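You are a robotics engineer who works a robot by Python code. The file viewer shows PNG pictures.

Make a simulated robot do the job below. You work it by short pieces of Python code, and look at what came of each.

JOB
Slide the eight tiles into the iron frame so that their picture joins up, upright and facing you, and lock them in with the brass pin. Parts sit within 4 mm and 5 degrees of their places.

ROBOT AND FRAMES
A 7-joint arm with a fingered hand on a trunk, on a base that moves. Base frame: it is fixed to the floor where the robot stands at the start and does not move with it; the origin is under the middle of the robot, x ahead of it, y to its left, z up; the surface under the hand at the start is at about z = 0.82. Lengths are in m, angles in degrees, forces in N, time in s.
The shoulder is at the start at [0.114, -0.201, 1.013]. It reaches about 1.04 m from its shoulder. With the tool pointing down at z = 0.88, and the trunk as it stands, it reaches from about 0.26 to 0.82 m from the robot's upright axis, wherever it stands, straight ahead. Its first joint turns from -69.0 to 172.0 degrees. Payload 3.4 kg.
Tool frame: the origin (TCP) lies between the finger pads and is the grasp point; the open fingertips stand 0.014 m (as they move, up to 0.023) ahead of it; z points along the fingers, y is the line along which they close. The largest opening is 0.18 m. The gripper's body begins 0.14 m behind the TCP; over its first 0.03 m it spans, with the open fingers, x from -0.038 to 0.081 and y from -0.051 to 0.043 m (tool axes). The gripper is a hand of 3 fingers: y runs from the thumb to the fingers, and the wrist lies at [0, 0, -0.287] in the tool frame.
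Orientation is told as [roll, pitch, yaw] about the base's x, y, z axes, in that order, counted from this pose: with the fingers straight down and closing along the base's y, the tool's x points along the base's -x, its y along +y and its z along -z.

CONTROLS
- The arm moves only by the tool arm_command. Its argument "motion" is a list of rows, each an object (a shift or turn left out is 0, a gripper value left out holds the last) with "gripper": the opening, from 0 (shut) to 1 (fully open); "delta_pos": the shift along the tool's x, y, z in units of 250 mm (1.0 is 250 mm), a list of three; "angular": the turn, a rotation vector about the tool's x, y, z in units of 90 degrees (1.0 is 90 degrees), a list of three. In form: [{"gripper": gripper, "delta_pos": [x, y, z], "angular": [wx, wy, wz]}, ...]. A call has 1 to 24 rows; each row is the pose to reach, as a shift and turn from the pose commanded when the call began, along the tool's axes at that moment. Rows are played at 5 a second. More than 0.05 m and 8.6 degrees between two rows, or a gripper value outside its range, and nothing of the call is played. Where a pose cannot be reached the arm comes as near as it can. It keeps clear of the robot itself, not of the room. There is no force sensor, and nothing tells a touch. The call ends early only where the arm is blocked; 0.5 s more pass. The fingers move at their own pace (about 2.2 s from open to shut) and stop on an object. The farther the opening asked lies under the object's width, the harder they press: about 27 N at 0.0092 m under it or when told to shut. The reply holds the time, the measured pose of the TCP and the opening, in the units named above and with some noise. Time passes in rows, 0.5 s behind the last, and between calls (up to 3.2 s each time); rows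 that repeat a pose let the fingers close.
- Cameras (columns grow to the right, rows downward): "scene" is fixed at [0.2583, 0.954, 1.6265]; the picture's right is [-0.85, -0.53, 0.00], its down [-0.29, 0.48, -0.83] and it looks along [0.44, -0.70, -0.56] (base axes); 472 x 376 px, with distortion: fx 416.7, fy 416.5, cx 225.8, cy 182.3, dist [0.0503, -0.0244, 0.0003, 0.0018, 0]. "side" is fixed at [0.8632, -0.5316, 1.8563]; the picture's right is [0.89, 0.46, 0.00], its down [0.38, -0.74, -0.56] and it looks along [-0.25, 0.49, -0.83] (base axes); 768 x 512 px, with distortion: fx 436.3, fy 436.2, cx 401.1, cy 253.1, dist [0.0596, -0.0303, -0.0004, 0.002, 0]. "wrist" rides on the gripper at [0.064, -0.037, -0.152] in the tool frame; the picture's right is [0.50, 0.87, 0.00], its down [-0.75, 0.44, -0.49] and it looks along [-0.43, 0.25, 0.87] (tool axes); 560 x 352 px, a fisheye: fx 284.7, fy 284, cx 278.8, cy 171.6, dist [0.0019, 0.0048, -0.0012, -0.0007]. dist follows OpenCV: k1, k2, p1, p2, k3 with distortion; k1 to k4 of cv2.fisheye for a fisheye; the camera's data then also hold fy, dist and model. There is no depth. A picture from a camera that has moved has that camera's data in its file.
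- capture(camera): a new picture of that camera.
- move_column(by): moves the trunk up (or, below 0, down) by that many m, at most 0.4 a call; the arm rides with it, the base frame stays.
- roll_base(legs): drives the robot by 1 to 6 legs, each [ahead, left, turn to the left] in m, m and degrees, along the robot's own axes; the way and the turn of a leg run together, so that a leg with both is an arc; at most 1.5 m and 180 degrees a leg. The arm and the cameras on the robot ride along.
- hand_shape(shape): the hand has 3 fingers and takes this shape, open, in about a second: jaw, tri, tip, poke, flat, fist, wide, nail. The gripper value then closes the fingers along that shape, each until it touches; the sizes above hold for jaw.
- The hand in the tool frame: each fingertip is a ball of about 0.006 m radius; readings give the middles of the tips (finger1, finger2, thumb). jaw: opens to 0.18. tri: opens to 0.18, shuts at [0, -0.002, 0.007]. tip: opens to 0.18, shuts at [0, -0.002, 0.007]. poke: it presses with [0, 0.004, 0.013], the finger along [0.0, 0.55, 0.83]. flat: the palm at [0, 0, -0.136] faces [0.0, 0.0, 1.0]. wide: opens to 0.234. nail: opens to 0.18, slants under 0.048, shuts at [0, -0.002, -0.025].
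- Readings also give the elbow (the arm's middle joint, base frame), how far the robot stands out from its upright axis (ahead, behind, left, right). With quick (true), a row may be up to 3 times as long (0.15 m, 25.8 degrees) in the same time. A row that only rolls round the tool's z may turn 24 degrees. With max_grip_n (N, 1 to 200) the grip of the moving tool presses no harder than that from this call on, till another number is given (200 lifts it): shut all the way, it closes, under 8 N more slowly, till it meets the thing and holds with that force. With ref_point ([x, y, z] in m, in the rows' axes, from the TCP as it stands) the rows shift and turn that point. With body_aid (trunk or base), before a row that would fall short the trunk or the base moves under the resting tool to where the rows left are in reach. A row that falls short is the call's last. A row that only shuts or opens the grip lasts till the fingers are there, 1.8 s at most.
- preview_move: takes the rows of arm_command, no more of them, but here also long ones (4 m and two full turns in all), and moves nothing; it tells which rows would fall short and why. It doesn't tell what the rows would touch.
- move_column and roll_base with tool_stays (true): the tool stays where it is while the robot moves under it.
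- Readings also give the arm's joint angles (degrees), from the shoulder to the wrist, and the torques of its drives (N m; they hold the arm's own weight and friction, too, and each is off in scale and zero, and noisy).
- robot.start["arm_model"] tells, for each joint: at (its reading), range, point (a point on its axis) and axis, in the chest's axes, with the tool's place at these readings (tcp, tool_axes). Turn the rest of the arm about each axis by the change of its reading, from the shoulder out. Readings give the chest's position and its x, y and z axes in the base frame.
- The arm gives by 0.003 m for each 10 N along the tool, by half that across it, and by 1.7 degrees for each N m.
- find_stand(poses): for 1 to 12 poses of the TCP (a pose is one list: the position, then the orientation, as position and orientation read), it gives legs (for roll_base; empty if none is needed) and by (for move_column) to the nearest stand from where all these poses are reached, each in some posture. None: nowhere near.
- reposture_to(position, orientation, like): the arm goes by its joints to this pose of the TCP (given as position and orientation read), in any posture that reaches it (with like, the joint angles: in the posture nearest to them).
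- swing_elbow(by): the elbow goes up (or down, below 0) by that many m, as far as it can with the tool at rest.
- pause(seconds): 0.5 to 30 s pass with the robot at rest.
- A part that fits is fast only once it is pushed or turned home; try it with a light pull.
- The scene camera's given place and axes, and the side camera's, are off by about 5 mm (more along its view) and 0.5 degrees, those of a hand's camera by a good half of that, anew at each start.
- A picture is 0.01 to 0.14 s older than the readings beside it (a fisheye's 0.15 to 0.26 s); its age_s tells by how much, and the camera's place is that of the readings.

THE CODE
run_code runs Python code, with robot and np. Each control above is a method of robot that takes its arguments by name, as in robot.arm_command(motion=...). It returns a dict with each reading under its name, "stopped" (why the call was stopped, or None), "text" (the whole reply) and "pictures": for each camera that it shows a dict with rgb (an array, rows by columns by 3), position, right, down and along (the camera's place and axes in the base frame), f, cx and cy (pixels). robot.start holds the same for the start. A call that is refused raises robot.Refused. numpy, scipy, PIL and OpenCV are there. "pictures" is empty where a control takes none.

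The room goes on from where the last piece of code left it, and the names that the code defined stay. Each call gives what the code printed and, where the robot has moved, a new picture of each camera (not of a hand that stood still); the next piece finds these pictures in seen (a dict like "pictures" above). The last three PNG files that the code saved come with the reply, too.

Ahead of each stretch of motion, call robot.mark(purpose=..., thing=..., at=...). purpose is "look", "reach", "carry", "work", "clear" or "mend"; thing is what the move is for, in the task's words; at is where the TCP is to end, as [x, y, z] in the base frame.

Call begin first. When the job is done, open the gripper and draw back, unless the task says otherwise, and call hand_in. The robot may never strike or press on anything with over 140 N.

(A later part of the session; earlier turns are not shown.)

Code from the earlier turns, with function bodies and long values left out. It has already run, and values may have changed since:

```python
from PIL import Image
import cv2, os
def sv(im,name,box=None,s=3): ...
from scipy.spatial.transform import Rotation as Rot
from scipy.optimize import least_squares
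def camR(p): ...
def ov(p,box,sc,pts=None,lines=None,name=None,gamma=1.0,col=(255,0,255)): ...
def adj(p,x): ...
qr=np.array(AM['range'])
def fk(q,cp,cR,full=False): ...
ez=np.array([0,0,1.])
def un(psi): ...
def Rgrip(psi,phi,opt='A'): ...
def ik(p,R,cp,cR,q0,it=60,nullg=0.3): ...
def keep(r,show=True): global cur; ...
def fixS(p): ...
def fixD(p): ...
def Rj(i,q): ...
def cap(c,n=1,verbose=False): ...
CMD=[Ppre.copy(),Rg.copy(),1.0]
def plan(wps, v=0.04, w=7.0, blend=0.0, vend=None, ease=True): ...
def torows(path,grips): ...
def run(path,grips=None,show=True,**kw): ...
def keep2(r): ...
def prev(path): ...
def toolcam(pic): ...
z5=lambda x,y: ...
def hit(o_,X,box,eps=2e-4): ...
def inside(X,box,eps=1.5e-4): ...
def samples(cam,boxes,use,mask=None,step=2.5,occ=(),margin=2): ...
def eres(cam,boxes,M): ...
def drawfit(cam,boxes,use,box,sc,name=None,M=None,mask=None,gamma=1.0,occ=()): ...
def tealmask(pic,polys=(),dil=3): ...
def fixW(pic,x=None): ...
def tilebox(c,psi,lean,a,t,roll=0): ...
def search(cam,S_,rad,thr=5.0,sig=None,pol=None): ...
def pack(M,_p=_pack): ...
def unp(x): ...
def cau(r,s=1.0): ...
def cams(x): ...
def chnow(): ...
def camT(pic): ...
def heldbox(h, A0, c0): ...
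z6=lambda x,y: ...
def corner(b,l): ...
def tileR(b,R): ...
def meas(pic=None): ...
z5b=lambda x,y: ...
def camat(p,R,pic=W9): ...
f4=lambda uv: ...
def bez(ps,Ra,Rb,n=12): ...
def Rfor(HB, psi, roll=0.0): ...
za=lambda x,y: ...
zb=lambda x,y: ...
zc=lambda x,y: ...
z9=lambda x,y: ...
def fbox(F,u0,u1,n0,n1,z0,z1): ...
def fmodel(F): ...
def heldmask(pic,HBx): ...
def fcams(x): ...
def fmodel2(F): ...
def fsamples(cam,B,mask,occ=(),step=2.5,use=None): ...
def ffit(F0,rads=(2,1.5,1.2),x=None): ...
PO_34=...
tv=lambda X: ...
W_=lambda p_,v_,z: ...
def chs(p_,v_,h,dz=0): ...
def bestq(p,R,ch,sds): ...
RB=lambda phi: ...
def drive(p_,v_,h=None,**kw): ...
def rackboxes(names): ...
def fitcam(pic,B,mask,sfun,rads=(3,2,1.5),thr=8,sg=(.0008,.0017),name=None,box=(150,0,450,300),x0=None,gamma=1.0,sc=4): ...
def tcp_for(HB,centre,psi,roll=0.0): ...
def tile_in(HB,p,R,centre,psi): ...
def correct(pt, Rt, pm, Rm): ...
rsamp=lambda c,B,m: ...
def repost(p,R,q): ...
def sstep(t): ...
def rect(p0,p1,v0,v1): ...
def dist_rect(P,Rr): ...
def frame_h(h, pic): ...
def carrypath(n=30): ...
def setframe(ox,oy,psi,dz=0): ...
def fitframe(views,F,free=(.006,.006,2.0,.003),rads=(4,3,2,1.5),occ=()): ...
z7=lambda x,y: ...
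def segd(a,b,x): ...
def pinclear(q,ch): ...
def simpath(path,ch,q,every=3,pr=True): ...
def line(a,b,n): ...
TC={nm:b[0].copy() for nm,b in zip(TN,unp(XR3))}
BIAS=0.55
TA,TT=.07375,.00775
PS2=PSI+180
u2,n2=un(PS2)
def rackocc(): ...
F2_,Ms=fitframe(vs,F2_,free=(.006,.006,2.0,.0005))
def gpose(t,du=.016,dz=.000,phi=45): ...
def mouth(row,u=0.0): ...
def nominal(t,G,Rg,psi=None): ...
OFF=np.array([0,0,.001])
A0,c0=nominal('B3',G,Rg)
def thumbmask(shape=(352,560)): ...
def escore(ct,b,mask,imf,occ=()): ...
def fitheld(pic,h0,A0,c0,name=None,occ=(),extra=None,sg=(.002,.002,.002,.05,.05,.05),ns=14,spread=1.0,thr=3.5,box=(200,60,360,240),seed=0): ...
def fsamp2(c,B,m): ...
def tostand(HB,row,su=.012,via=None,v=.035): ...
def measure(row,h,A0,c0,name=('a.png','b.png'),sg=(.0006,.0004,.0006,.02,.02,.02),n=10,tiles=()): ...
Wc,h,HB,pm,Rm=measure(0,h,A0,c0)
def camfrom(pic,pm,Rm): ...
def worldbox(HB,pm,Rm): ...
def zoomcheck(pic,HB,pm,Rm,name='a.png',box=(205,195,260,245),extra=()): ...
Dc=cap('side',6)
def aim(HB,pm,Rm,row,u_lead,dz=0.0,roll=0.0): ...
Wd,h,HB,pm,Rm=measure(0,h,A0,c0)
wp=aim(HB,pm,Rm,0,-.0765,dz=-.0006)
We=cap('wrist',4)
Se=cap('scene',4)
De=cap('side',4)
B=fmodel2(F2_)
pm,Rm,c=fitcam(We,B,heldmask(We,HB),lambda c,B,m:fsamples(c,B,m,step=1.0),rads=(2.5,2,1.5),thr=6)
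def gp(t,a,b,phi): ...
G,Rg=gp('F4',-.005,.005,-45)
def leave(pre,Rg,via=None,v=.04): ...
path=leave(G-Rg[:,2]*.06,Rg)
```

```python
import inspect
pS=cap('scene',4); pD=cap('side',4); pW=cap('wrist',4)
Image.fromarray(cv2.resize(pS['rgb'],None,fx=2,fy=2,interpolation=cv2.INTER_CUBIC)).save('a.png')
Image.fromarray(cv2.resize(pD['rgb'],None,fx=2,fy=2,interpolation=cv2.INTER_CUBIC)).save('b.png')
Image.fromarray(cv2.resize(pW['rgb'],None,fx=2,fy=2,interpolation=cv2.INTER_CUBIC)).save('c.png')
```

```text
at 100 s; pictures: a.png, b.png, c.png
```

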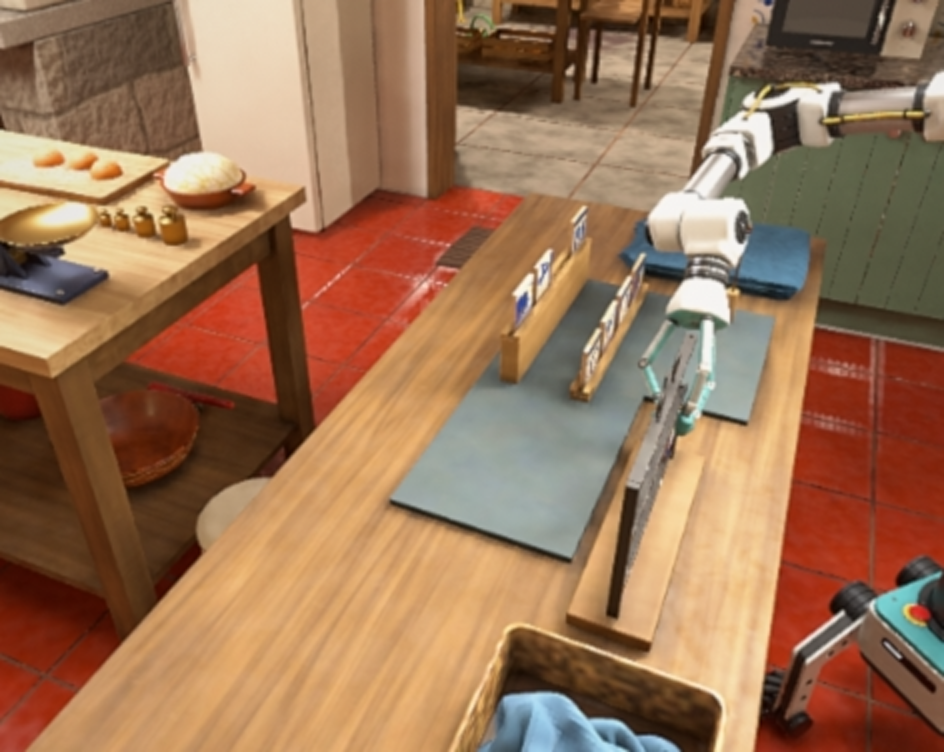

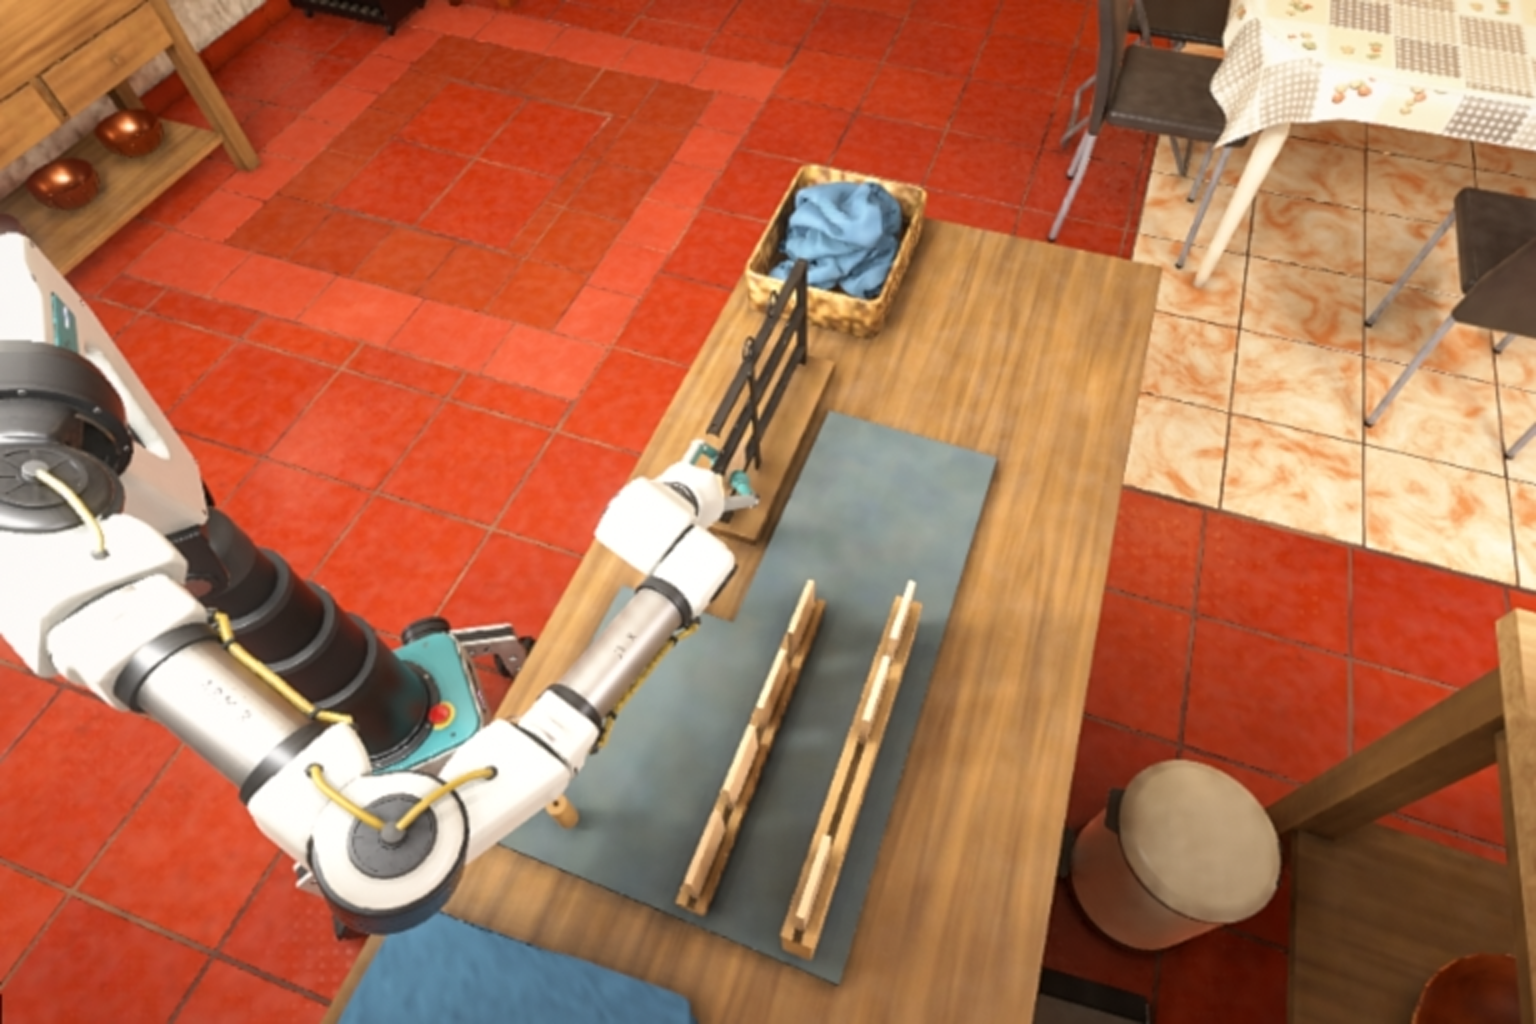

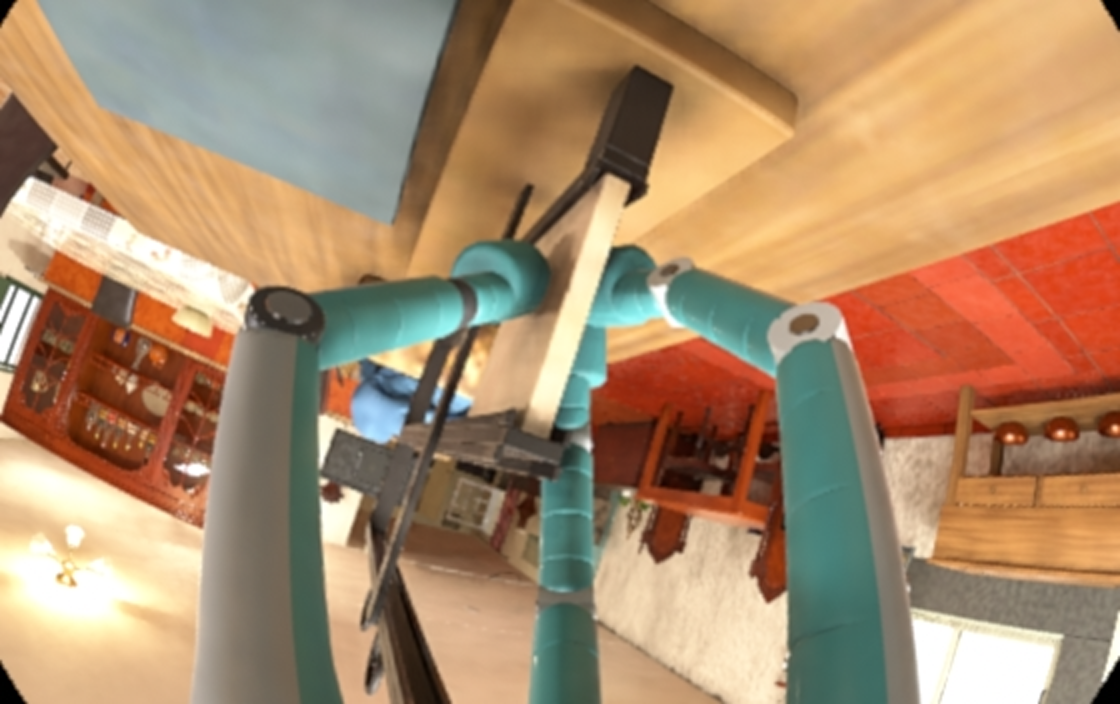

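```python
ch=chnow(); q0=np.array(cur['joint angles']); print(qr.T)
def arc(c,off,pa,pb,n=12,off2=None,c2=None):
    # hand swings about tile centre c; off=(a,b) at start, rigid with the hand unless off2 is given
    out=[]
    for t in np.linspace(0,1,n+1)[1:]:
        ph=pa+(pb-pa)*t
        if off2 is None:
            d=np.radians(ph-pa); a=off[0]*np.cos(d)+off[1]*np.sin(d); b=-off[0]*np.sin(d)+off[1]*np.cos(d)
        else: a,b=np.array(off)*(1-t)+np.array(off2)*t
        cc=c if c2 is None else c*(1-t)+c2*t
        out.append((cc+u2*a+ez*b+n2*.004,Rgrip(PS2,ph)))
    return out
for pa,pc,slot in((-35,-45,'F4'),(-35,-40,'F4'),(-35,-45,'B3'),(-30,-45,'B3')):
    print('==',pa,pc,slot)
    G,Rg=gp('F4',-.010,.005,pa); pre=G+ez*.05-Rg[:,2]*.01
    uu,nn=un(F2_['psi']); b=CMD[0]+uu*.055
    path=leave(pre,Rg,via=[b+uu*.06+ez*.03,pre+ez*.07+n2*.03])+line((pre,Rg),(G,Rg),4)
    q,w=simpath(path,ch,q0,6,pr=False); print(w,np.round(q))
    c=TC['F4']+ez*.035
    P2=line((G,Rg),(G+ez*.035,Rg),2)+arc(c,(-.010,.005),pa,pa+90,c2=TC[slot]+ez*.035)+[gp(slot,.005,.010,pa+90)]
    q,w=simpath(P2,ch,q,6,pr=False); print(w,np.round(q))
    q,w=simpath(arc(TC[slot],(.005,.010),pa+90,pc,off2=(0,.016)),ch,q,6,pr=False); print(w,np.round(q))
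    G,Rg=gp(slot,0,.016,pc); Rt=Rgrip(PS2,pc+90); pt=mouth(0,.012+TA/2+.016)
    P3=line((G,Rg),(G+ez*.04,Rg),2)+bez([G+ez*.04,G+ez*.1,pt+uu*.1+ez*.05,pt],Rg,Rt,14)+line((pt,Rt),(pt-uu*.09,Rt),3)
    q,w=simpath(P3,ch,q,6,pr=False); print(w,np.round(q))
```

```text
[[ -66.  -23. -147.    2. -164. -115. -172.]
 [ 170.  147.  147.  144.  164.  115.  172.]]
== -35 -45 F4
(-1, np.float64(0.047), 33) [  72.   68.  -81.   78. -114.  109.   55.]
(3, np.float64(0.114), 52) [  83.  103. -128.   80.   -3.   54.  -34.]
(-1, np.float64(0.104), 49) [  72.   64.  -83.   74. -120.  115.   55.]
(-1, np.float64(0.059), 28) [ 71.  66. -87. 100. -92.  32.  78.]
== -35 -40 F4
(-1, np.float64(0.047), 33) [  72.   68.  -81.   78. -114.  109.   55.]
(3, np.float64(0.114), 52) [  83.  103. -128.   80.   -3.   54.  -34.]
(1, np.float64(0.11), 49) [  70.   67.  -79.   77. -118.  114.   55.]
(-1, np.float64(0.033), 21) [ 64.  67. -83. 101. -90.  26.  72.]
== -35 -45 B3
(-1, np.float64(0.047), 33) [  72.   68.  -81.   78. -114.  109.   55.]
(3, np.float64(0.123), 62) [ 54.  86. -84.  58. -12.  62. -15.]
(6, np.float64(0.156), 62) [  89.   37.  -99.   24. -119.  109.   30.]
(3, np.float64(0.058), 28) [ 70.  66. -86. 100. -93.  32.  78.]
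== -30 -45 B3
(3, np.float64(0.047), 33) [  70.   72.  -78.   80. -112.  105.   55.]
(6, np.float64(0.13), 62) [ 52.  85. -86.  57.  -3.  64. -22.]
(6, np.float64(0.158), 62) [  89.   37. -100.   24. -118.  109.   30.]
(3, np.float64(0.059), 28) [ 71.  66. -87. 100. -92.  32.  78.]
at 100 s; pictures: none, as the robot has not moved
```

```python
def family(p,R,ch,q0,n=9):
    # self-motion family around q0
    q,e,m,el=ik(p,R,*ch,q0,it=40,nullg=0); out=[(q,m,el,e)]
    for sgn in(1,-1):
        qq=q.copy(); pv=None
        for k in range(n):
            pp,RR,pts,axs=fk(qq,*ch,True); J=np.vstack([np.cross(axs,pp-pts).T,0.3*axs.T]); v=np.linalg.svd(J)[2][-1]
            if pv is None: v=v*np.sign(v[0])*sgn
            else: v=v*np.sign(v@pv)
            pv=v; qq,e,m,el=ik(p,R,*ch,qq+v*14,it=12,nullg=0)
            (out.append if sgn>0 else (lambda x:out.insert(0,x)))((qq.copy(),m,el,e))
    return out
for nm,(G,Rg),qs in(('F4 -35',gp('F4',-.01,.005,-35),[72,68,-81,78,-114,109,55]),('F4 55',gp('F4',.005,.01,55),[83,103,-128,80,-3,54,-34]),('F4 -45',gp('F4',0,.016,-45),[72,68,-81,78,-114,109,55]),('B3 55',gp('B3',.005,.01,55),[54,86,-84,58,-12,62,-15]),('B3 -45',gp('B3',0,.016,-45),[89,37,-99,24,-119,109,30])):
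    print(nm)
    for q,m,el,e in family(G,Rg,ch,qs,5): print('  ',np.round(q),'m%.0f e%.4f'%(m,e),np.round(np.r_[tv(el),el[2]],2))
```

```text
F4 -35
   [  49.   65.  -47.   79. -129.  115.   50.] m0 e0.0317 [ 0.45 -0.6   1.16]
   [  50.   65.  -49.   79. -128.  115.   50.] m0 e0.0255 [ 0.45 -0.6   1.16]
   [  52.   66.  -53.   79. -126.  115.   51.] m0 e0.0136 [ 0.45 -0.6   1.17]
   [  57.   67.  -60.   78. -123.  114.   52.] m1 e0.0000 [ 0.45 -0.6   1.18]
   [  64.   68.  -70.   78. -118.  111.   54.] m4 e0.0000 [ 0.46 -0.6   1.2 ]
   [  72.   68.  -81.   78. -114.  109.   55.] m6 e0.0000 [ 0.46 -0.6   1.21]
   [  79.   68.  -92.   77. -111.  106.   57.] m9 e0.0000 [ 0.46 -0.59  1.23]
   [  87.   68. -103.   77. -107.  103.   58.] m12 e0.0000 [ 0.47 -0.59  1.24]
   [  94.   67. -113.   77. -103.  100.   58.] m15 e0.0000 [ 0.47 -0.58  1.26]
   [ 101.   65. -124.   77.  -98.   96.   59.] m19 e0.0000 [ 0.47 -0.58  1.28]
   [ 107.   63. -135.   77.  -94.   92.   59.] m12 e0.0000 [ 0.47 -0.56  1.3 ]
F4 55
   [ 30. 102. -90.  84.  18.  54. -48.] m45 e0.0000 [ 0.36 -0.76  1.31]
   [ 41. 101. -97.  83.  14.  53. -45.] m46 e0.0000 [ 0.36 -0.77  1.3 ]
   [  51.  101. -105.   83.   10.   53.  -43.] m42 e0.0000 [ 0.35 -0.77  1.29]
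   [  62.  102. -113.   82.    6.   53.  -40.] m34 e0.0000 [ 0.34 -0.78  1.28]
   [  72.  102. -121.   81.    2.   54.  -37.] m26 e0.0000 [ 0.34 -0.79  1.27]
   [  83.  103. -128.   80.   -3.   54.  -34.] m19 e0.0000 [ 0.33 -0.79  1.26]
   [  93.  105. -134.   79.   -9.   55.  -30.] m13 e0.0000 [ 0.32 -0.8   1.24]
   [ 103.  107. -139.   77.  -15.   56.  -26.] m8 e0.0000 [ 0.32 -0.8   1.22]
   [ 113.  109. -143.   76.  -23.   58.  -21.] m4 e0.0000 [ 0.31 -0.8   1.2 ]
   [ 122.  112. -146.   74.  -31.   61.  -17.] m1 e0.0000 [ 0.3  -0.8   1.18]
   [ 130.  116. -146.   73.  -39.   65.  -12.] m1 e0.0000 [ 0.29 -0.8   1.15]
F4 -45
   [  66.   64.  -73.   75. -125.  115.   53.] m0 e0.0407 [ 0.46 -0.57  1.19]
   [  66.   64.  -74.   75. -124.  115.   53.] m0 e0.0388 [ 0.46 -0.57  1.19]
   [  67.   64.  -75.   75. -124.  115.   53.] m0 e0.0354 [ 0.46 -0.57  1.19]
   [  68.   64.  -77.   75. -123.  115.   54.] m0 e0.0295 [ 0.46 -0.57  1.19]
   [  71.   64.  -80.   74. -121.  115.   54.] m0 e0.0192 [ 0.47 -0.57  1.2 ]
   [  75.   64.  -86.   74. -118.  115.   55.] m0 e0.0012 [ 0.47 -0.57  1.21]
   [  81.   63.  -97.   74. -114.  112.   57.] m3 e0.0000 [ 0.47 -0.56  1.23]
   [  88.   63. -108.   73. -109.  109.   58.] m6 e0.0000 [ 0.47 -0.56  1.24]
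   [  95.   61. -118.   73. -104.  105.   59.] m10 e0.0000 [ 0.48 -0.55  1.26]
   [ 101.   59. -129.   73.  -99.  101.   60.] m14 e0.0000 [ 0.48 -0.54  1.28]
   [ 106.   56. -139.   73.  -93.   97.   60.] m8 e0.0000 [ 0.48 -0.52  1.3 ]
B3 55
   [ 14.  81. -31.  55. -27.  66.  -9.] m49 e0.0000 [ 0.4  -0.71  1.2 ]
   [ 20.  83. -41.  56. -22.  65. -11.] m50 e0.0000 [ 0.4  -0.71  1.21]
   [ 28.  84. -52.  57. -18.  64. -12.] m51 e0.0000 [ 0.41 -0.71  1.22]
   [ 36.  85. -63.  57. -16.  63. -14.] m52 e0.0000 [ 0.41 -0.71  1.22]
   [ 45.  86. -73.  58. -14.  63. -15.] m52 e0.0000 [ 0.41 -0.71  1.23]
   [ 54.  86. -84.  58. -12.  62. -15.] m53 e0.0000 [ 0.41 -0.71  1.23]
   [ 63.  86. -94.  59. -11.  62. -16.] m53 e0.0000 [ 0.41 -0.71  1.24]
   [  73.   86. -105.   59.   -9.   62.  -17.] m42 e0.0000 [ 0.41 -0.7   1.24]
   [  82.   86. -115.   59.   -8.   61.  -18.] m32 e0.0000 [ 0.41 -0.7   1.24]
   [  91.   86. -125.   59.   -6.   61.  -18.] m22 e0.0000 [ 0.41 -0.7   1.25]
   [ 100.   86. -136.   60.   -4.   61.  -19.] m11 e0.0000 [ 0.41 -0.7   1.25]
B3 -45
   [  78.   37.  -53.   30. -160.  115.   24.] m0 e0.0265 [ 0.47 -0.4   1.21]
   [  79.   38.  -60.   29. -154.  115.   26.] m0 e0.0132 [ 0.47 -0.39  1.21]
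   [  82.   38.  -69.   28. -146.  115.   27.] m0 e0.0000 [ 0.47 -0.39  1.22]
   [  84.   38.  -79.   26. -137.  113.   28.] m2 e0.0000 [ 0.47 -0.39  1.23]
   [  87.   37.  -89.   25. -128.  111.   29.] m4 e0.0000 [ 0.47 -0.39  1.24]
   [  89.   37.  -99.   24. -119.  109.   30.] m6 e0.0000 [ 0.47 -0.38  1.25]
   [  91.   36. -109.   23. -110.  107.   30.] m8 e0.0000 [ 0.46 -0.38  1.25]
   [  93.   35. -120.   23. -101.  105.   31.] m10 e0.0000 [ 0.46 -0.37  1.26]
   [  95.   34. -130.   22.  -92.  103.   31.] m12 e0.0000 [ 0.46 -0.37  1.26]
   [  96.   33. -140.   23.  -82.  101.   31.] m7 e0.0000 [ 0.46 -0.37  1.27]
   [  97.   32. -147.   23.  -76.  100.   31.] m0 e0.0000 [ 0.46 -0.36  1.27]
at 100 s; pictures: none, as the robot has not moved
```

```python
G,Rg=gp('F4',-.010,.005,-35); uu,nn=un(F2_['psi']); b=CMD[0]+uu*.055
pts=bez([b,b+uu*.07+ez*.03,W_(.60,-.33,1.02),G+ez*.12,G-OFF],CMD[1],Rg,18)
path=plan([(b,CMD[1],.025)]+[(p,R,.04 if i<15 else .02) for i,(p,R) in enumerate(pts)],w=7.5)
print(len(path)); print(simpath(path,ch,q0,1)); prev(path)
```

```text
18
   [ 0.467 -0.04   0.916] [ 56.  66. -72.  99. -87.  34.  69.] m45 e0.0000 pin 0.048 [ 0.52 -0.54  1.17]
   [ 0.467 -0.065  0.916] [ 55.  70. -71. 101. -84.  33.  67.] m43 e0.0000 pin 0.047 [ 0.52 -0.57  1.18]
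   [ 0.468 -0.09   0.918] [ 54.  73. -71. 104. -83.  33.  66.] m40 e0.0000 pin 0.051 [ 0.51 -0.58  1.19]
   [ 0.475 -0.12   0.931] [ 59.  75. -71. 105. -85.  44.  70.] m39 e0.0000 pin 0.082 [ 0.51 -0.59  1.21]
   [ 0.489 -0.154  0.944] [ 62.  77. -70. 104. -85.  54.  70.] m40 e0.0000 pin 0.107 [ 0.51 -0.6   1.22]
   [ 0.505 -0.188  0.956] [ 65.  78. -70. 103. -84.  63.  69.] m41 e0.0000 pin 0.127 [ 0.51 -0.6   1.23]
   [ 0.522 -0.222  0.966] [ 68.  79. -69. 101. -85.  71.  67.] m43 e0.0000 pin 0.145 [ 0.51 -0.61  1.24]
   [ 0.539 -0.256  0.974] [ 70.  80. -69.  99. -85.  78.  65.] m37 e0.0000 pin 0.159 [ 0.51 -0.61  1.24]
   [ 0.556 -0.29   0.981] [ 72.  80. -69.  96. -87.  85.  63.] m30 e0.0000 pin 0.157 [ 0.51 -0.61  1.24]
   [ 0.572 -0.325  0.984] [ 73.  80. -69.  93. -90.  91.  61.] m24 e0.0000 pin 0.152 [ 0.51 -0.61  1.25]
   [ 0.588 -0.361  0.983] [ 74.  80. -69.  90. -93.  97.  58.] m18 e0.0000 pin 0.149 [ 0.51 -0.61  1.25]
   [ 0.602 -0.395  0.976] [ 75.  79. -70.  88. -98. 102.  56.] m13 e0.0000 pin 0.144 [ 0.51 -0.6   1.25]
   [ 0.613 -0.425  0.961] [  75.   77.  -72.   85. -103.  106.   54.] m9 e0.0000 pin 0.139 [ 0.52 -0.59  1.24]
   [ 0.618 -0.442  0.942] [  74.   75.  -74.   84. -107.  107.   54.] m8 e0.0000 pin 0.135 [ 0.52 -0.58  1.24]
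   [ 0.621 -0.451  0.924] [  73.   73.  -76.   82. -110.  108.   54.] m7 e0.0000 pin 0.134 [ 0.52 -0.57  1.23]
   [ 0.622 -0.456  0.906] [  72.   71.  -78.   80. -113.  109.   55.] m6 e0.0000 pin 0.129 [ 0.53 -0.56  1.22]
   [ 0.622 -0.457  0.891] [  71.   69.  -79.   78. -114.  109.   55.] m6 e0.0000 pin 0.117 [ 0.53 -0.54  1.21]
   [ 0.622 -0.458  0.885] [  70.   68.  -79.   78. -115.  109.   55.] m6 e0.0000 pin 0.112 [ 0.53 -0.54  1.21]
(array([  70.3856,   68.2998,  -79.4425,   77.6511, -115.0405,  108.9238,   55.2852]), (6, np.float64(0.047), 33))
preview: every row is in reach
fingertips at the last pose, as now bent (base frame): [[0.669, -0.387, 0.883], [0.668, -0.382, 0.879], [0.683, -0.382, 0.88]]
at 100 s; pictures: scene, wrist, side
```

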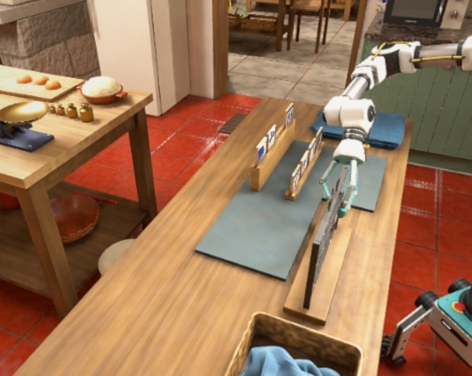

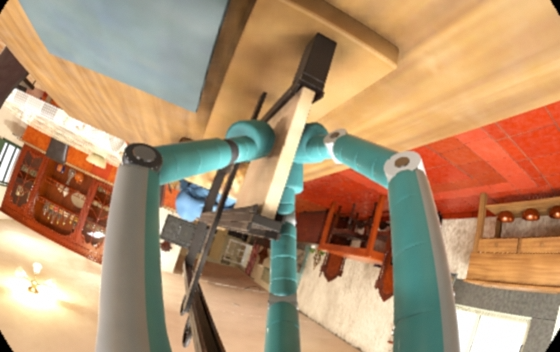

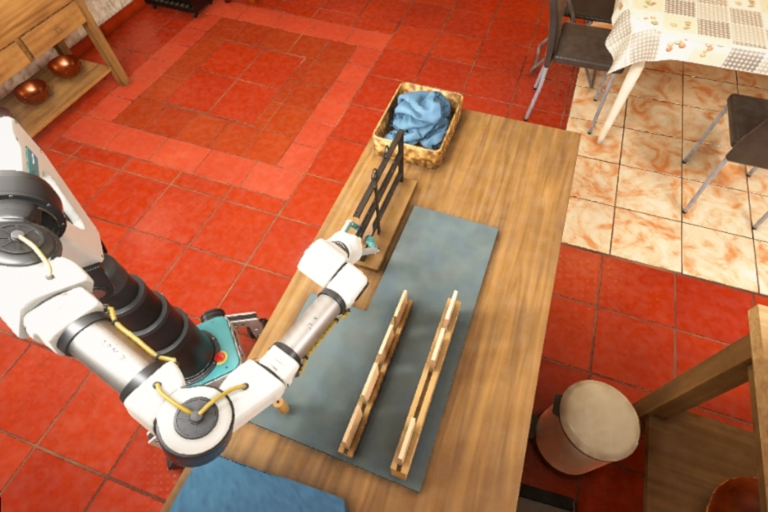

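```python
robot.mark(purpose='clear',thing='tile (left grapes) in the frame',at=[float(x) for x in b])
run([(CMD[0].copy(),CMD[1].copy())],0.19,show=False)
pts=bez([b,b+uu*.07+ez*.03,W_(.635,-.30,1.02),G+ez*.13,G+ez*.06,G-OFF],CMD[1],Rg,20)
path=plan([(b,CMD[1],.025)]+[(p,R,.04 if i<16 else .02) for i,(p,R) in enumerate(pts)],w=7.5)
print(simpath(path,ch,q0,2))
robot.mark(purpose='reach',thing='tile (barrel, left half)',at=[float(x) for x in G])
r=run(path,0.19)
```

```text
[ 0.467 -0.04   0.916] [ 56.  67. -72.  99. -87.  34.  69.] m45 e0.0000 pin 0.048 [ 0.52 -0.54  1.17]
   [ 0.469 -0.092  0.92 ] [ 54.  74. -71. 104. -83.  34.  65.] m40 e0.0000 pin 0.053 [ 0.51 -0.59  1.19]
   [ 0.499 -0.159  0.947] [ 61.  79. -70. 103. -82.  52.  66.] m41 e0.0000 pin 0.106 [ 0.51 -0.61  1.22]
   [ 0.537 -0.224  0.969] [ 65.  81. -68.  99. -81.  66.  62.] m45 e0.0000 pin 0.146 [ 0.51 -0.62  1.24]
   [ 0.573 -0.293  0.984] [ 69.  83. -67.  94. -83.  80.  58.] m35 e0.0000 pin 0.156 [ 0.5  -0.63  1.25]
   [ 0.603 -0.366  0.987] [ 72.  83. -67.  89. -89.  92.  53.] m23 e0.0000 pin 0.150 [ 0.5  -0.63  1.25]
   [ 0.62  -0.43   0.965] [ 72.  81. -69.  86. -99. 101.  51.] m14 e0.0000 pin 0.139 [ 0.51 -0.62  1.25]
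   [ 0.622 -0.454  0.926] [  71.   76.  -73.   83. -109.  106.   53.] m9 e0.0000 pin 0.132 [ 0.52 -0.58  1.23]
   [ 0.622 -0.458  0.891] [  69.   69.  -76.   79. -115.  109.   55.] m6 e0.0000 pin 0.116 [ 0.53 -0.55  1.21]
   [ 0.622 -0.458  0.885] [  69.   68.  -77.   78. -116.  110.   55.] m5 e0.0000 pin 0.110 [ 0.53 -0.54  1.21]
(array([  68.7707,   68.2261,  -77.1341,   77.7235, -115.8916,  109.531 ,   55.0059]), (5, np.float64(0.047), 32))
t 105.7 pos [0.6722, -0.3815, 0.8864] ori [0.2, 35.0, 97.0] gap 0.0336 err mm [-0.3 -1.2  1. ] q [68.5, 68.7, -76.5, 79.2, -115.9, 110.3, 55.9]
at 106 s; pictures: scene, wrist, side
```

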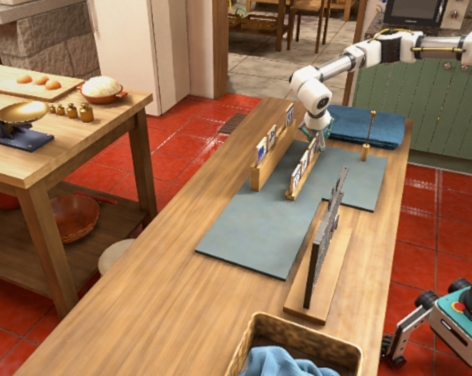

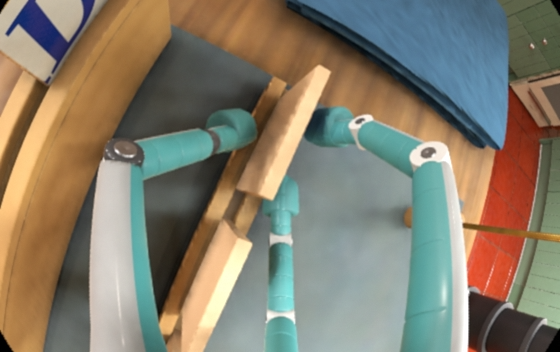

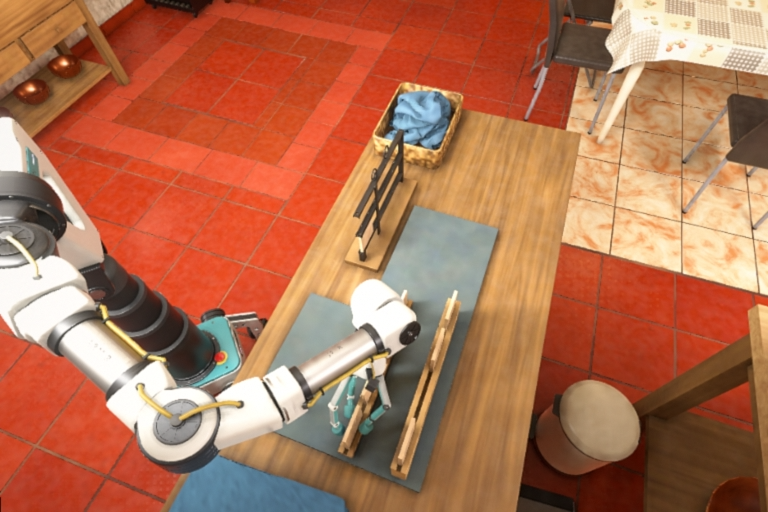

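```python
pic=cap('wrist',8); pF4_open=pic
B=rackboxes(['F4','F3','B4'])
pm,Rm,c=fitcam(pic,B,tealmask(pic,PO_34),rsamp,name='a.png',box=(120,30,400,352),sc=3)
print('true-cmd',np.round((pm-CMD[0])*1000,1), 'true-G', np.round(np.array([u2,n2,ez])@(pm-G)*1000,1), np.round(np.degrees(Rot.from_matrix(CMD[1].T@Rm).as_rotvec()),2))
```

```text
cam n 298 med 0.22 corr [ 0.66  1.16 -0.07 -0.26  0.61 -2.38] sd [0.21 0.12 0.21 1.   1.45 0.39]
true-cmd [-1.6  0.7  1.5] true-G [-0.9  1.5  0.5] [-0.16  0.04 -0.06]
at 106 s; pictures: a.png
```

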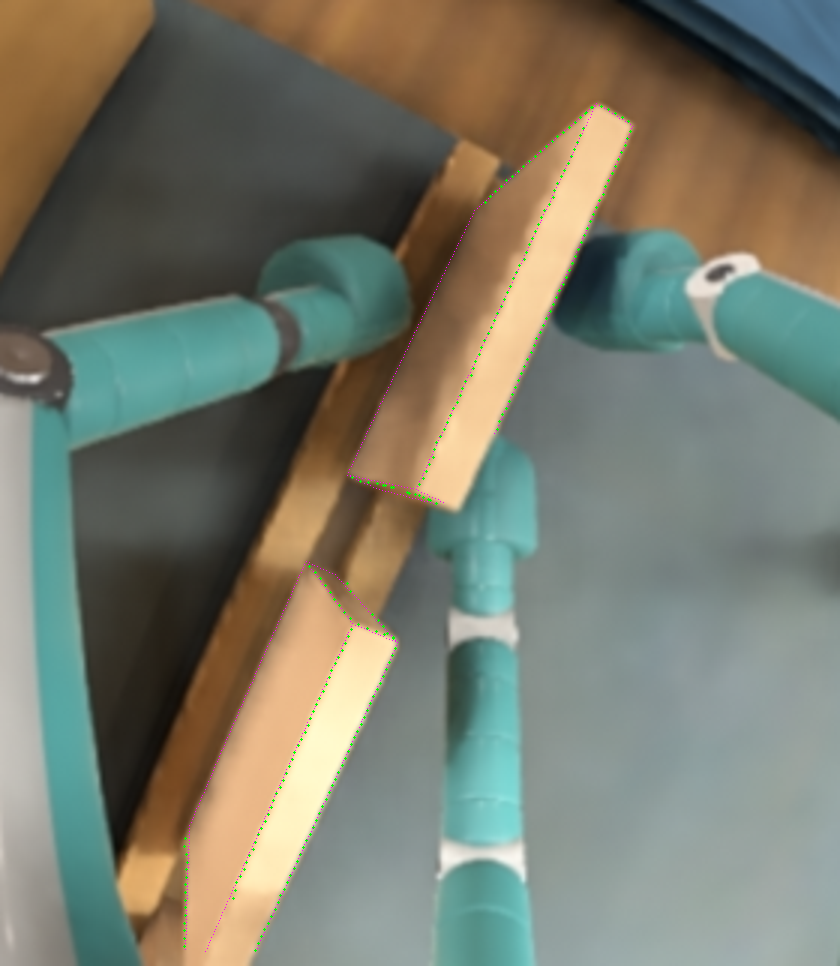

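```python
Gc=CMD[0]-n2*.0012
run([(Gc,CMD[1].copy())],0.0)
A0,c0=nominal('F4',G,Rg)
dG=Gc-G
c_=TC['F4']+dG
P2=[(Gc+ez*.012,Rg,.008)]+[(p,R,.02) for p,R in arc(c_+ez*.012,(-.010,.005),-35,-20,3,c2=c_+ez*.036)]
d=np.radians(15); o2=(-.010*np.cos(d)+.005*np.sin(d),.010*np.sin(d)+.005*np.cos(d))
P2+=arc(c_+ez*.036,o2,-20,30,5)
d=np.radians(65); o3=(-.010*np.cos(d)+.005*np.sin(d),.010*np.sin(d)+.005*np.cos(d))
P2+=arc(c_+ez*.036,o3,30,55,4,c2=c_+ez*.022)
path=plan(P2,w=7.5); print(len(path)); print(simpath(path,chnow(),cur['joint angles'],2))
robot.mark(purpose='carry',thing='tile (barrel, left half): first quarter turn, back into its slot',at=[float(x) for x in gp('F4',.005,.010,55)[0]])
r=run(path,0.0)
```

```text
t 106.5 pos [0.6729, -0.3803, 0.8873] ori [0.1, 35.0, 97.0] gap 0.0155 err mm [-0.8 -0.1  1.9] q [68.6, 68.5, -76.5, 79.0, -115.9, 110.3, 55.8]
15
   [ 0.624 -0.458  0.889] [  69.   68.  -77.   78. -116.  110.   55.] m5 e0.0000 pin 0.112 [ 0.53 -0.54  1.21]
   [ 0.624 -0.459  0.91 ] [  69.   73.  -74.   82. -112.  107.   54.] m8 e0.0000 pin 0.132 [ 0.52 -0.57  1.22]
   [ 0.624 -0.46   0.925] [  67.   83.  -71.   86. -101.   95.   50.] m20 e0.0000 pin 0.121 [ 0.5  -0.63  1.25]
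   [ 0.624 -0.463  0.926] [ 63.  93. -72.  88. -87.  79.  43.] m36 e0.0000 pin 0.116 [ 0.47 -0.69  1.27]
   [ 0.624 -0.466  0.927] [ 61. 101. -79.  88. -68.  63.  28.] m46 e0.0000 pin 0.117 [ 0.45 -0.72  1.29]
   [ 0.624 -0.469  0.926] [ 64. 105. -93.  87. -44.  53.   6.] m42 e0.0000 pin 0.125 [ 0.43 -0.74  1.3 ]
   [ 0.624 -0.471  0.917] [  72.  106. -111.   84.  -18.   51.  -19.] m36 e0.0000 pin 0.140 [ 0.42 -0.75  1.28]
   [ 0.624 -0.473  0.912] [  77.  104. -120.   81.   -4.   54.  -32.] m27 e0.0000 pin 0.150 [ 0.42 -0.75  1.27]
(array([  76.7306,  104.3947, -120.3224,   81.4788,   -4.2057,   54.3827,  -31.6273]), (4, np.float64(0.112), 51))
t 110.1 pos [0.6762, -0.3962, 0.9111] ori [0.2, -55.0, 96.9] gap 0.0093 err mm [ 0.7 -1.1 -1.3] q [78.1, 105.5, -120.3, 82.6, -6.4, 53.9, -30.1]
at 110 s; pictures: scene, wrist, side
```

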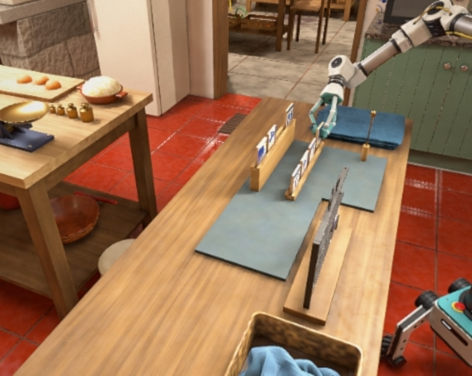

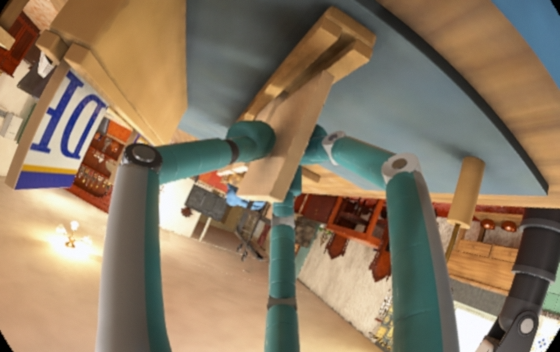

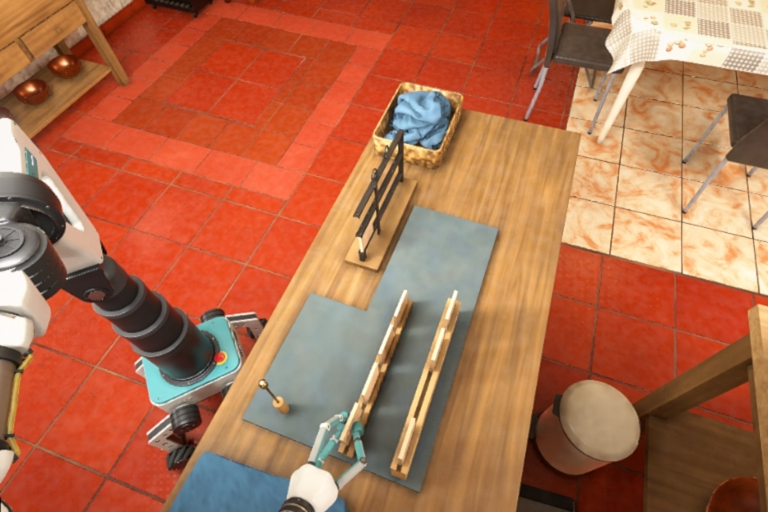

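```python
pic=cap('wrist',10); pF4b=pic
G5,R5=gp('F4',.005,.010,55); A0,c0=nominal('F4',G5,R5)
h,HB=fitheld(pic,[0,.001,0,0,0,0],A0,c0,name='a.png',box=(200,40,380,230))
print(tileR(HB,CMD[1]))
sv(pic,'b.png',(200,0,400,220),5)
```

```text
held n 411 med 0.2 shift [-1.54  1.46  0.23] rot [ 1.68 -4.39  1.51] scores [4.95 4.95 4.95 4.95 4.95]
psi -175.41 roll(lead down+) -4.39 lean 0.36
at 110 s; pictures: a.png, b.png
```

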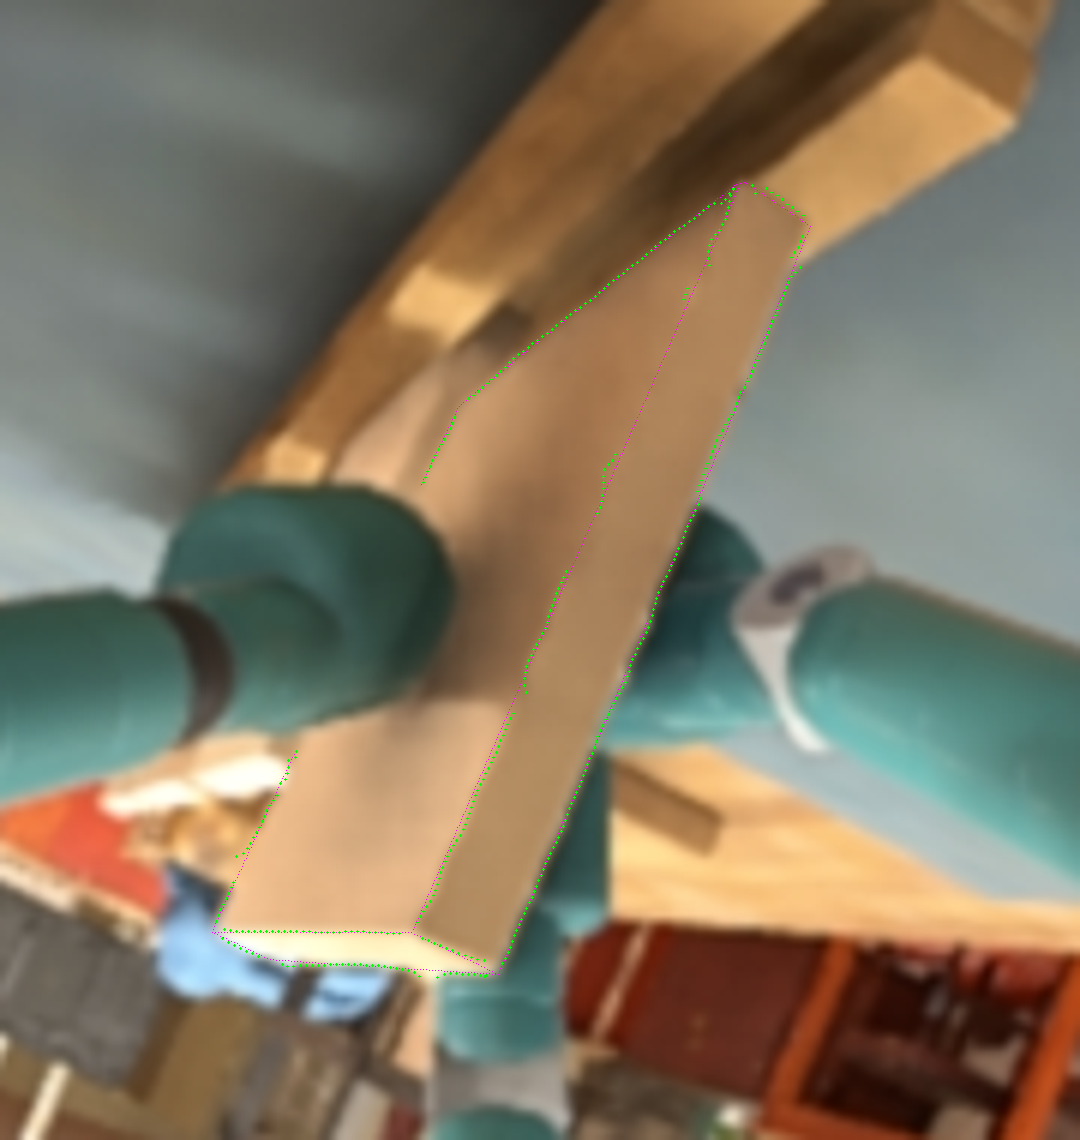

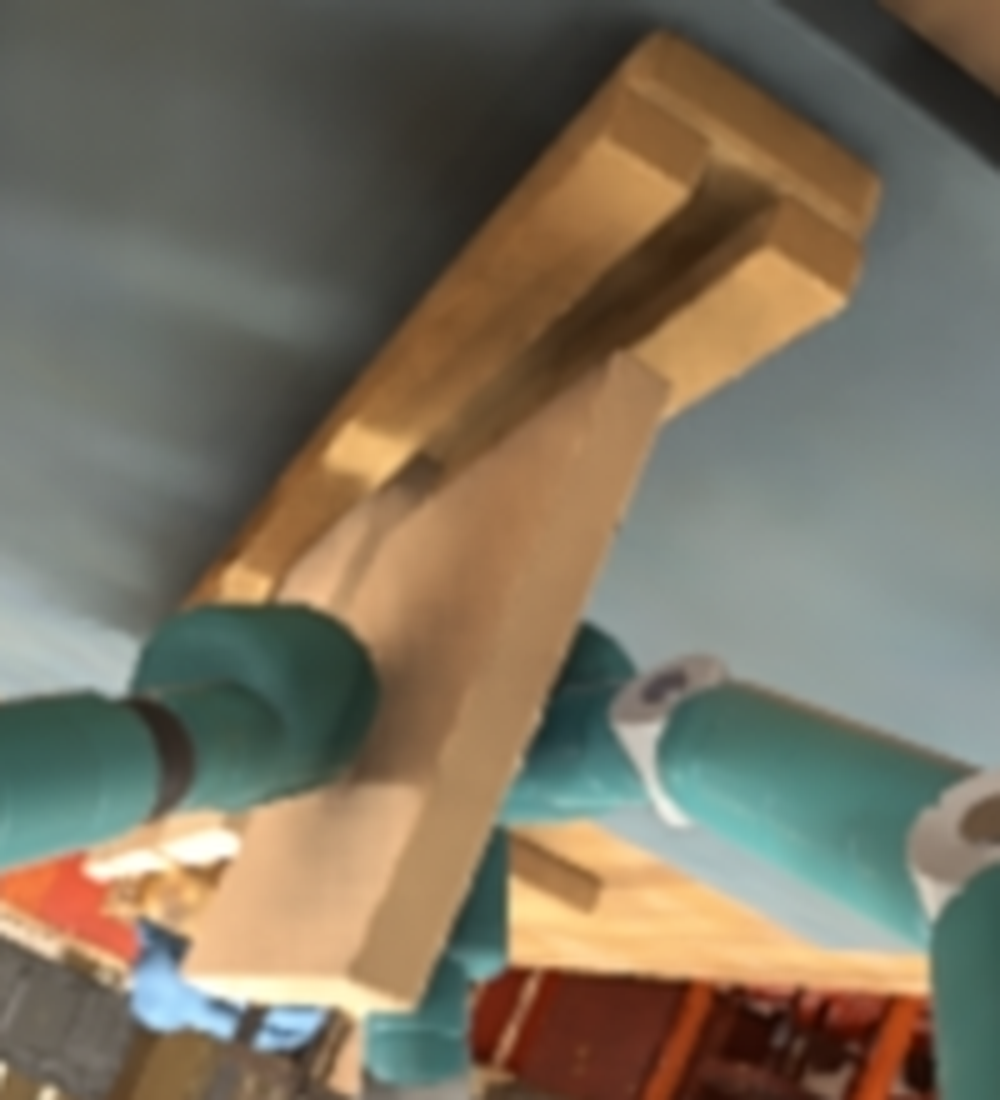

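```python
def rackm(x,ref='F4'):
    # x: dn, g/2, w, zt, zb, ue, dpsi
    F=dict(ox=TC[ref][0]+n2[0]*x[0],oy=TC[ref][1]+n2[1]*x[0],psi=PS2+x[6]*100)
    return [fbox(F,-.33,x[5],x[1],x[2],x[4],x[3]),fbox(F,-.33,x[5],-x[2],-x[1],x[4],x[3])]
xr0=np.array([0,.0045,.0145,.8519,.8445,.048,0]); 
base=fixW(pic); mk=heldmask(pic,HB)
drawfit(base,rackm(xr0)+rackboxes(['F3','B4']),range(4),(200,0,400,220),5,'a.png',mask=mk)
drawfit(base,rackboxes(['B4','B2','B1']),range(3),(0,40,140,220),5,'b.png',mask=mk)
```

```text
at 110 s; pictures: a.png, b.png
```

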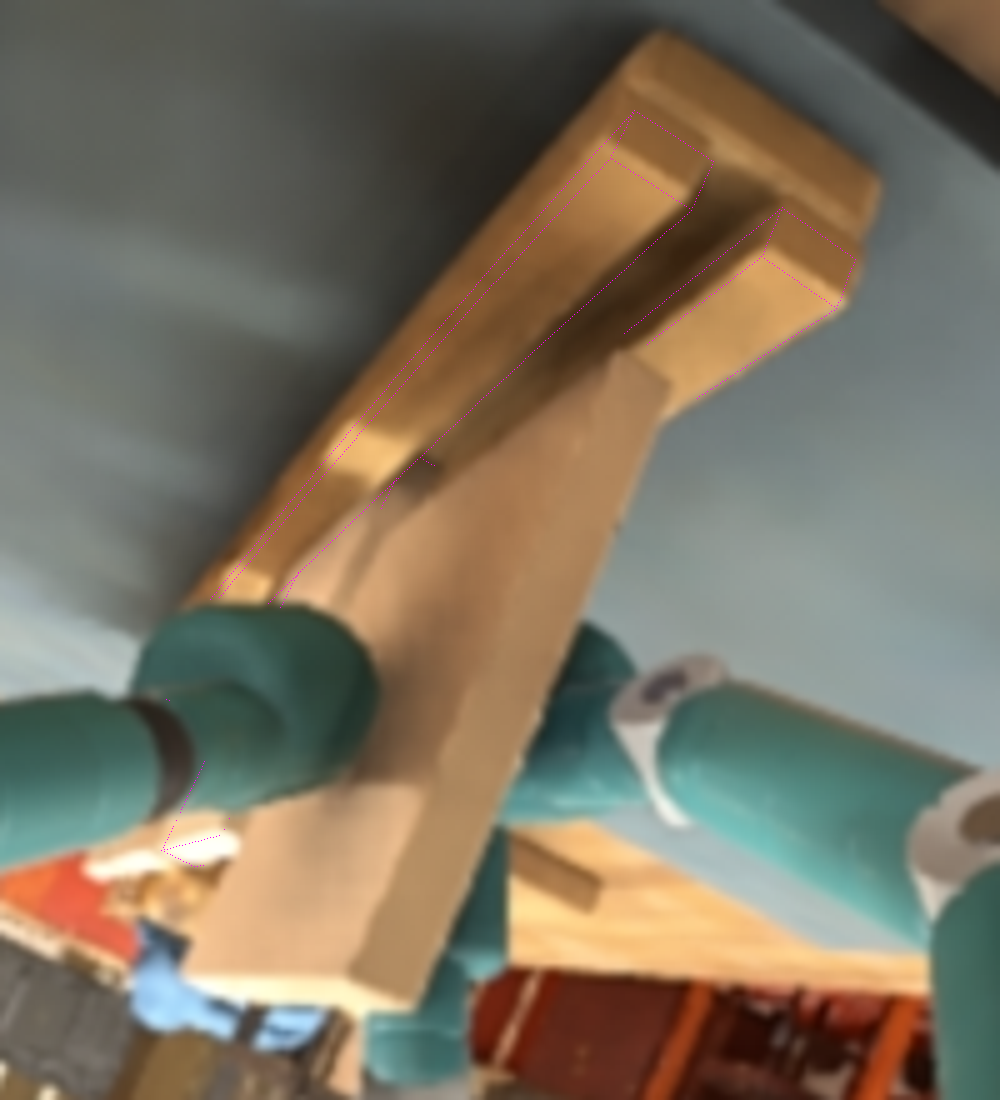

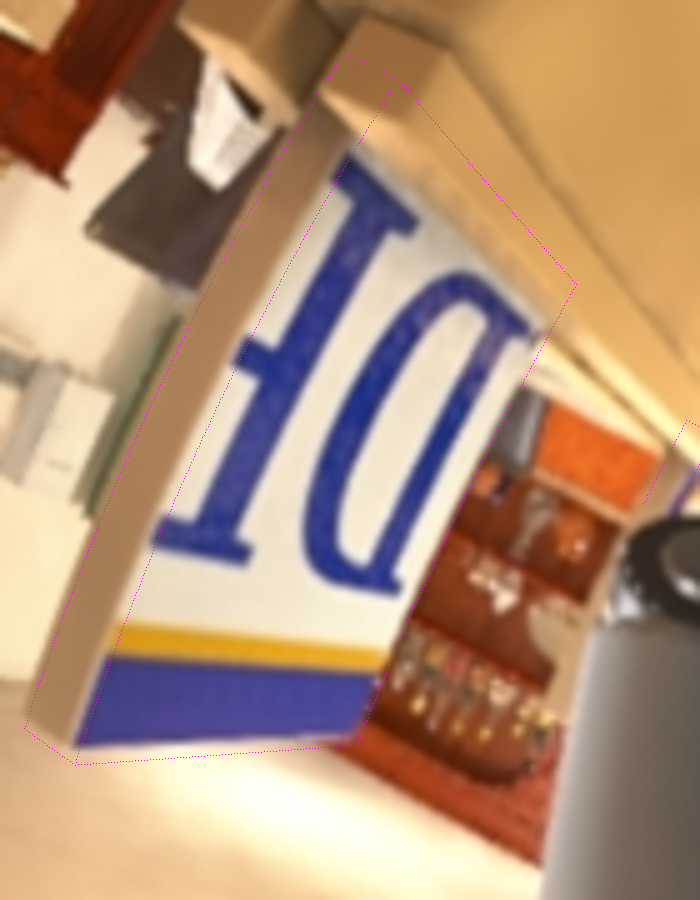

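```python
def fitrack(pic,mk,xr0,others,ref='F4',sr=(.0004,.001,.001,.001,.001,.004,.0003),name='a.png',box=(200,0,400,220),sc=5):
    base=fixW(pic); s_=np.r_[[.001]*3,[.002]*3]; x=np.r_[np.zeros(6),xr0]; sr=np.array(sr); sr[6]=.00002
    OB=rackboxes(others); oc=rackocc()[1:]
    for rad in(3,2,1.5,1.2):
        c=adj(base,x[:6]); B=rackm(x[6:],ref)+OB
        S_=samples(c,B,range(2),mk,step=1.5)+samples(c,B,range(2,len(B)),mk,step=1.5,occ=rackocc())
        M=pack(search(c,S_,rad,5))
        o_=least_squares(lambda x:np.r_[0.6*cau((eres(adj(base,x[:6]),rackm(x[6:],ref)+OB,M)+BIAS*M['c'])*M['w']/0.3),x[:6]/s_,(x[6:]-xr0)/sr],x,x_scale=np.r_[s_,sr]); x=o_.x
    c=adj(base,x[:6]); B=rackm(x[6:],ref)+OB; rr=eres(c,B,M)+BIAS*M['c']
    print('n',len(rr),'med',np.round(np.median(np.abs(rr)),2),'cam',np.round(x[:6]*1000,2),'rack',np.round(x[6:]*1000,2))
    drawfit(c,B,range(len(B)),box,sc,name,M,mk)
    ct=camT(pic); R=camR(c).T@camR(ct); p=c['position']-R@ct['position']
    return p,R,x[6:]
pm,Rm,xr=fitrack(pic,mk,xr0,['F3','B4'])
print('true-cmd',np.round(np.array([u2,n2,ez])@(pm-CMD[0])*1000,1),np.round(np.degrees(Rot.from_matrix(CMD[1].T@Rm).as_rotvec()),2))
cen=TC['F4']+n2*xr[0]
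print(tile_in(HB,pm,Rm,cen,PS2))
```

```text
n 596 med 0.17 cam [-0.76  0.28  1.06  0.62 -1.07  0.46] rack [ -0.07   4.84  15.83 852.17 844.25  48.97  -0.  ]
true-cmd [0.9 0.9 0.5] [-0.07  0.15 -0.11]
centre du,dn,dz mm [-0.16  1.27 22.56] yaw -2.13 roll -4.24 lean 0.30
at 110 s; pictures: a.png
```

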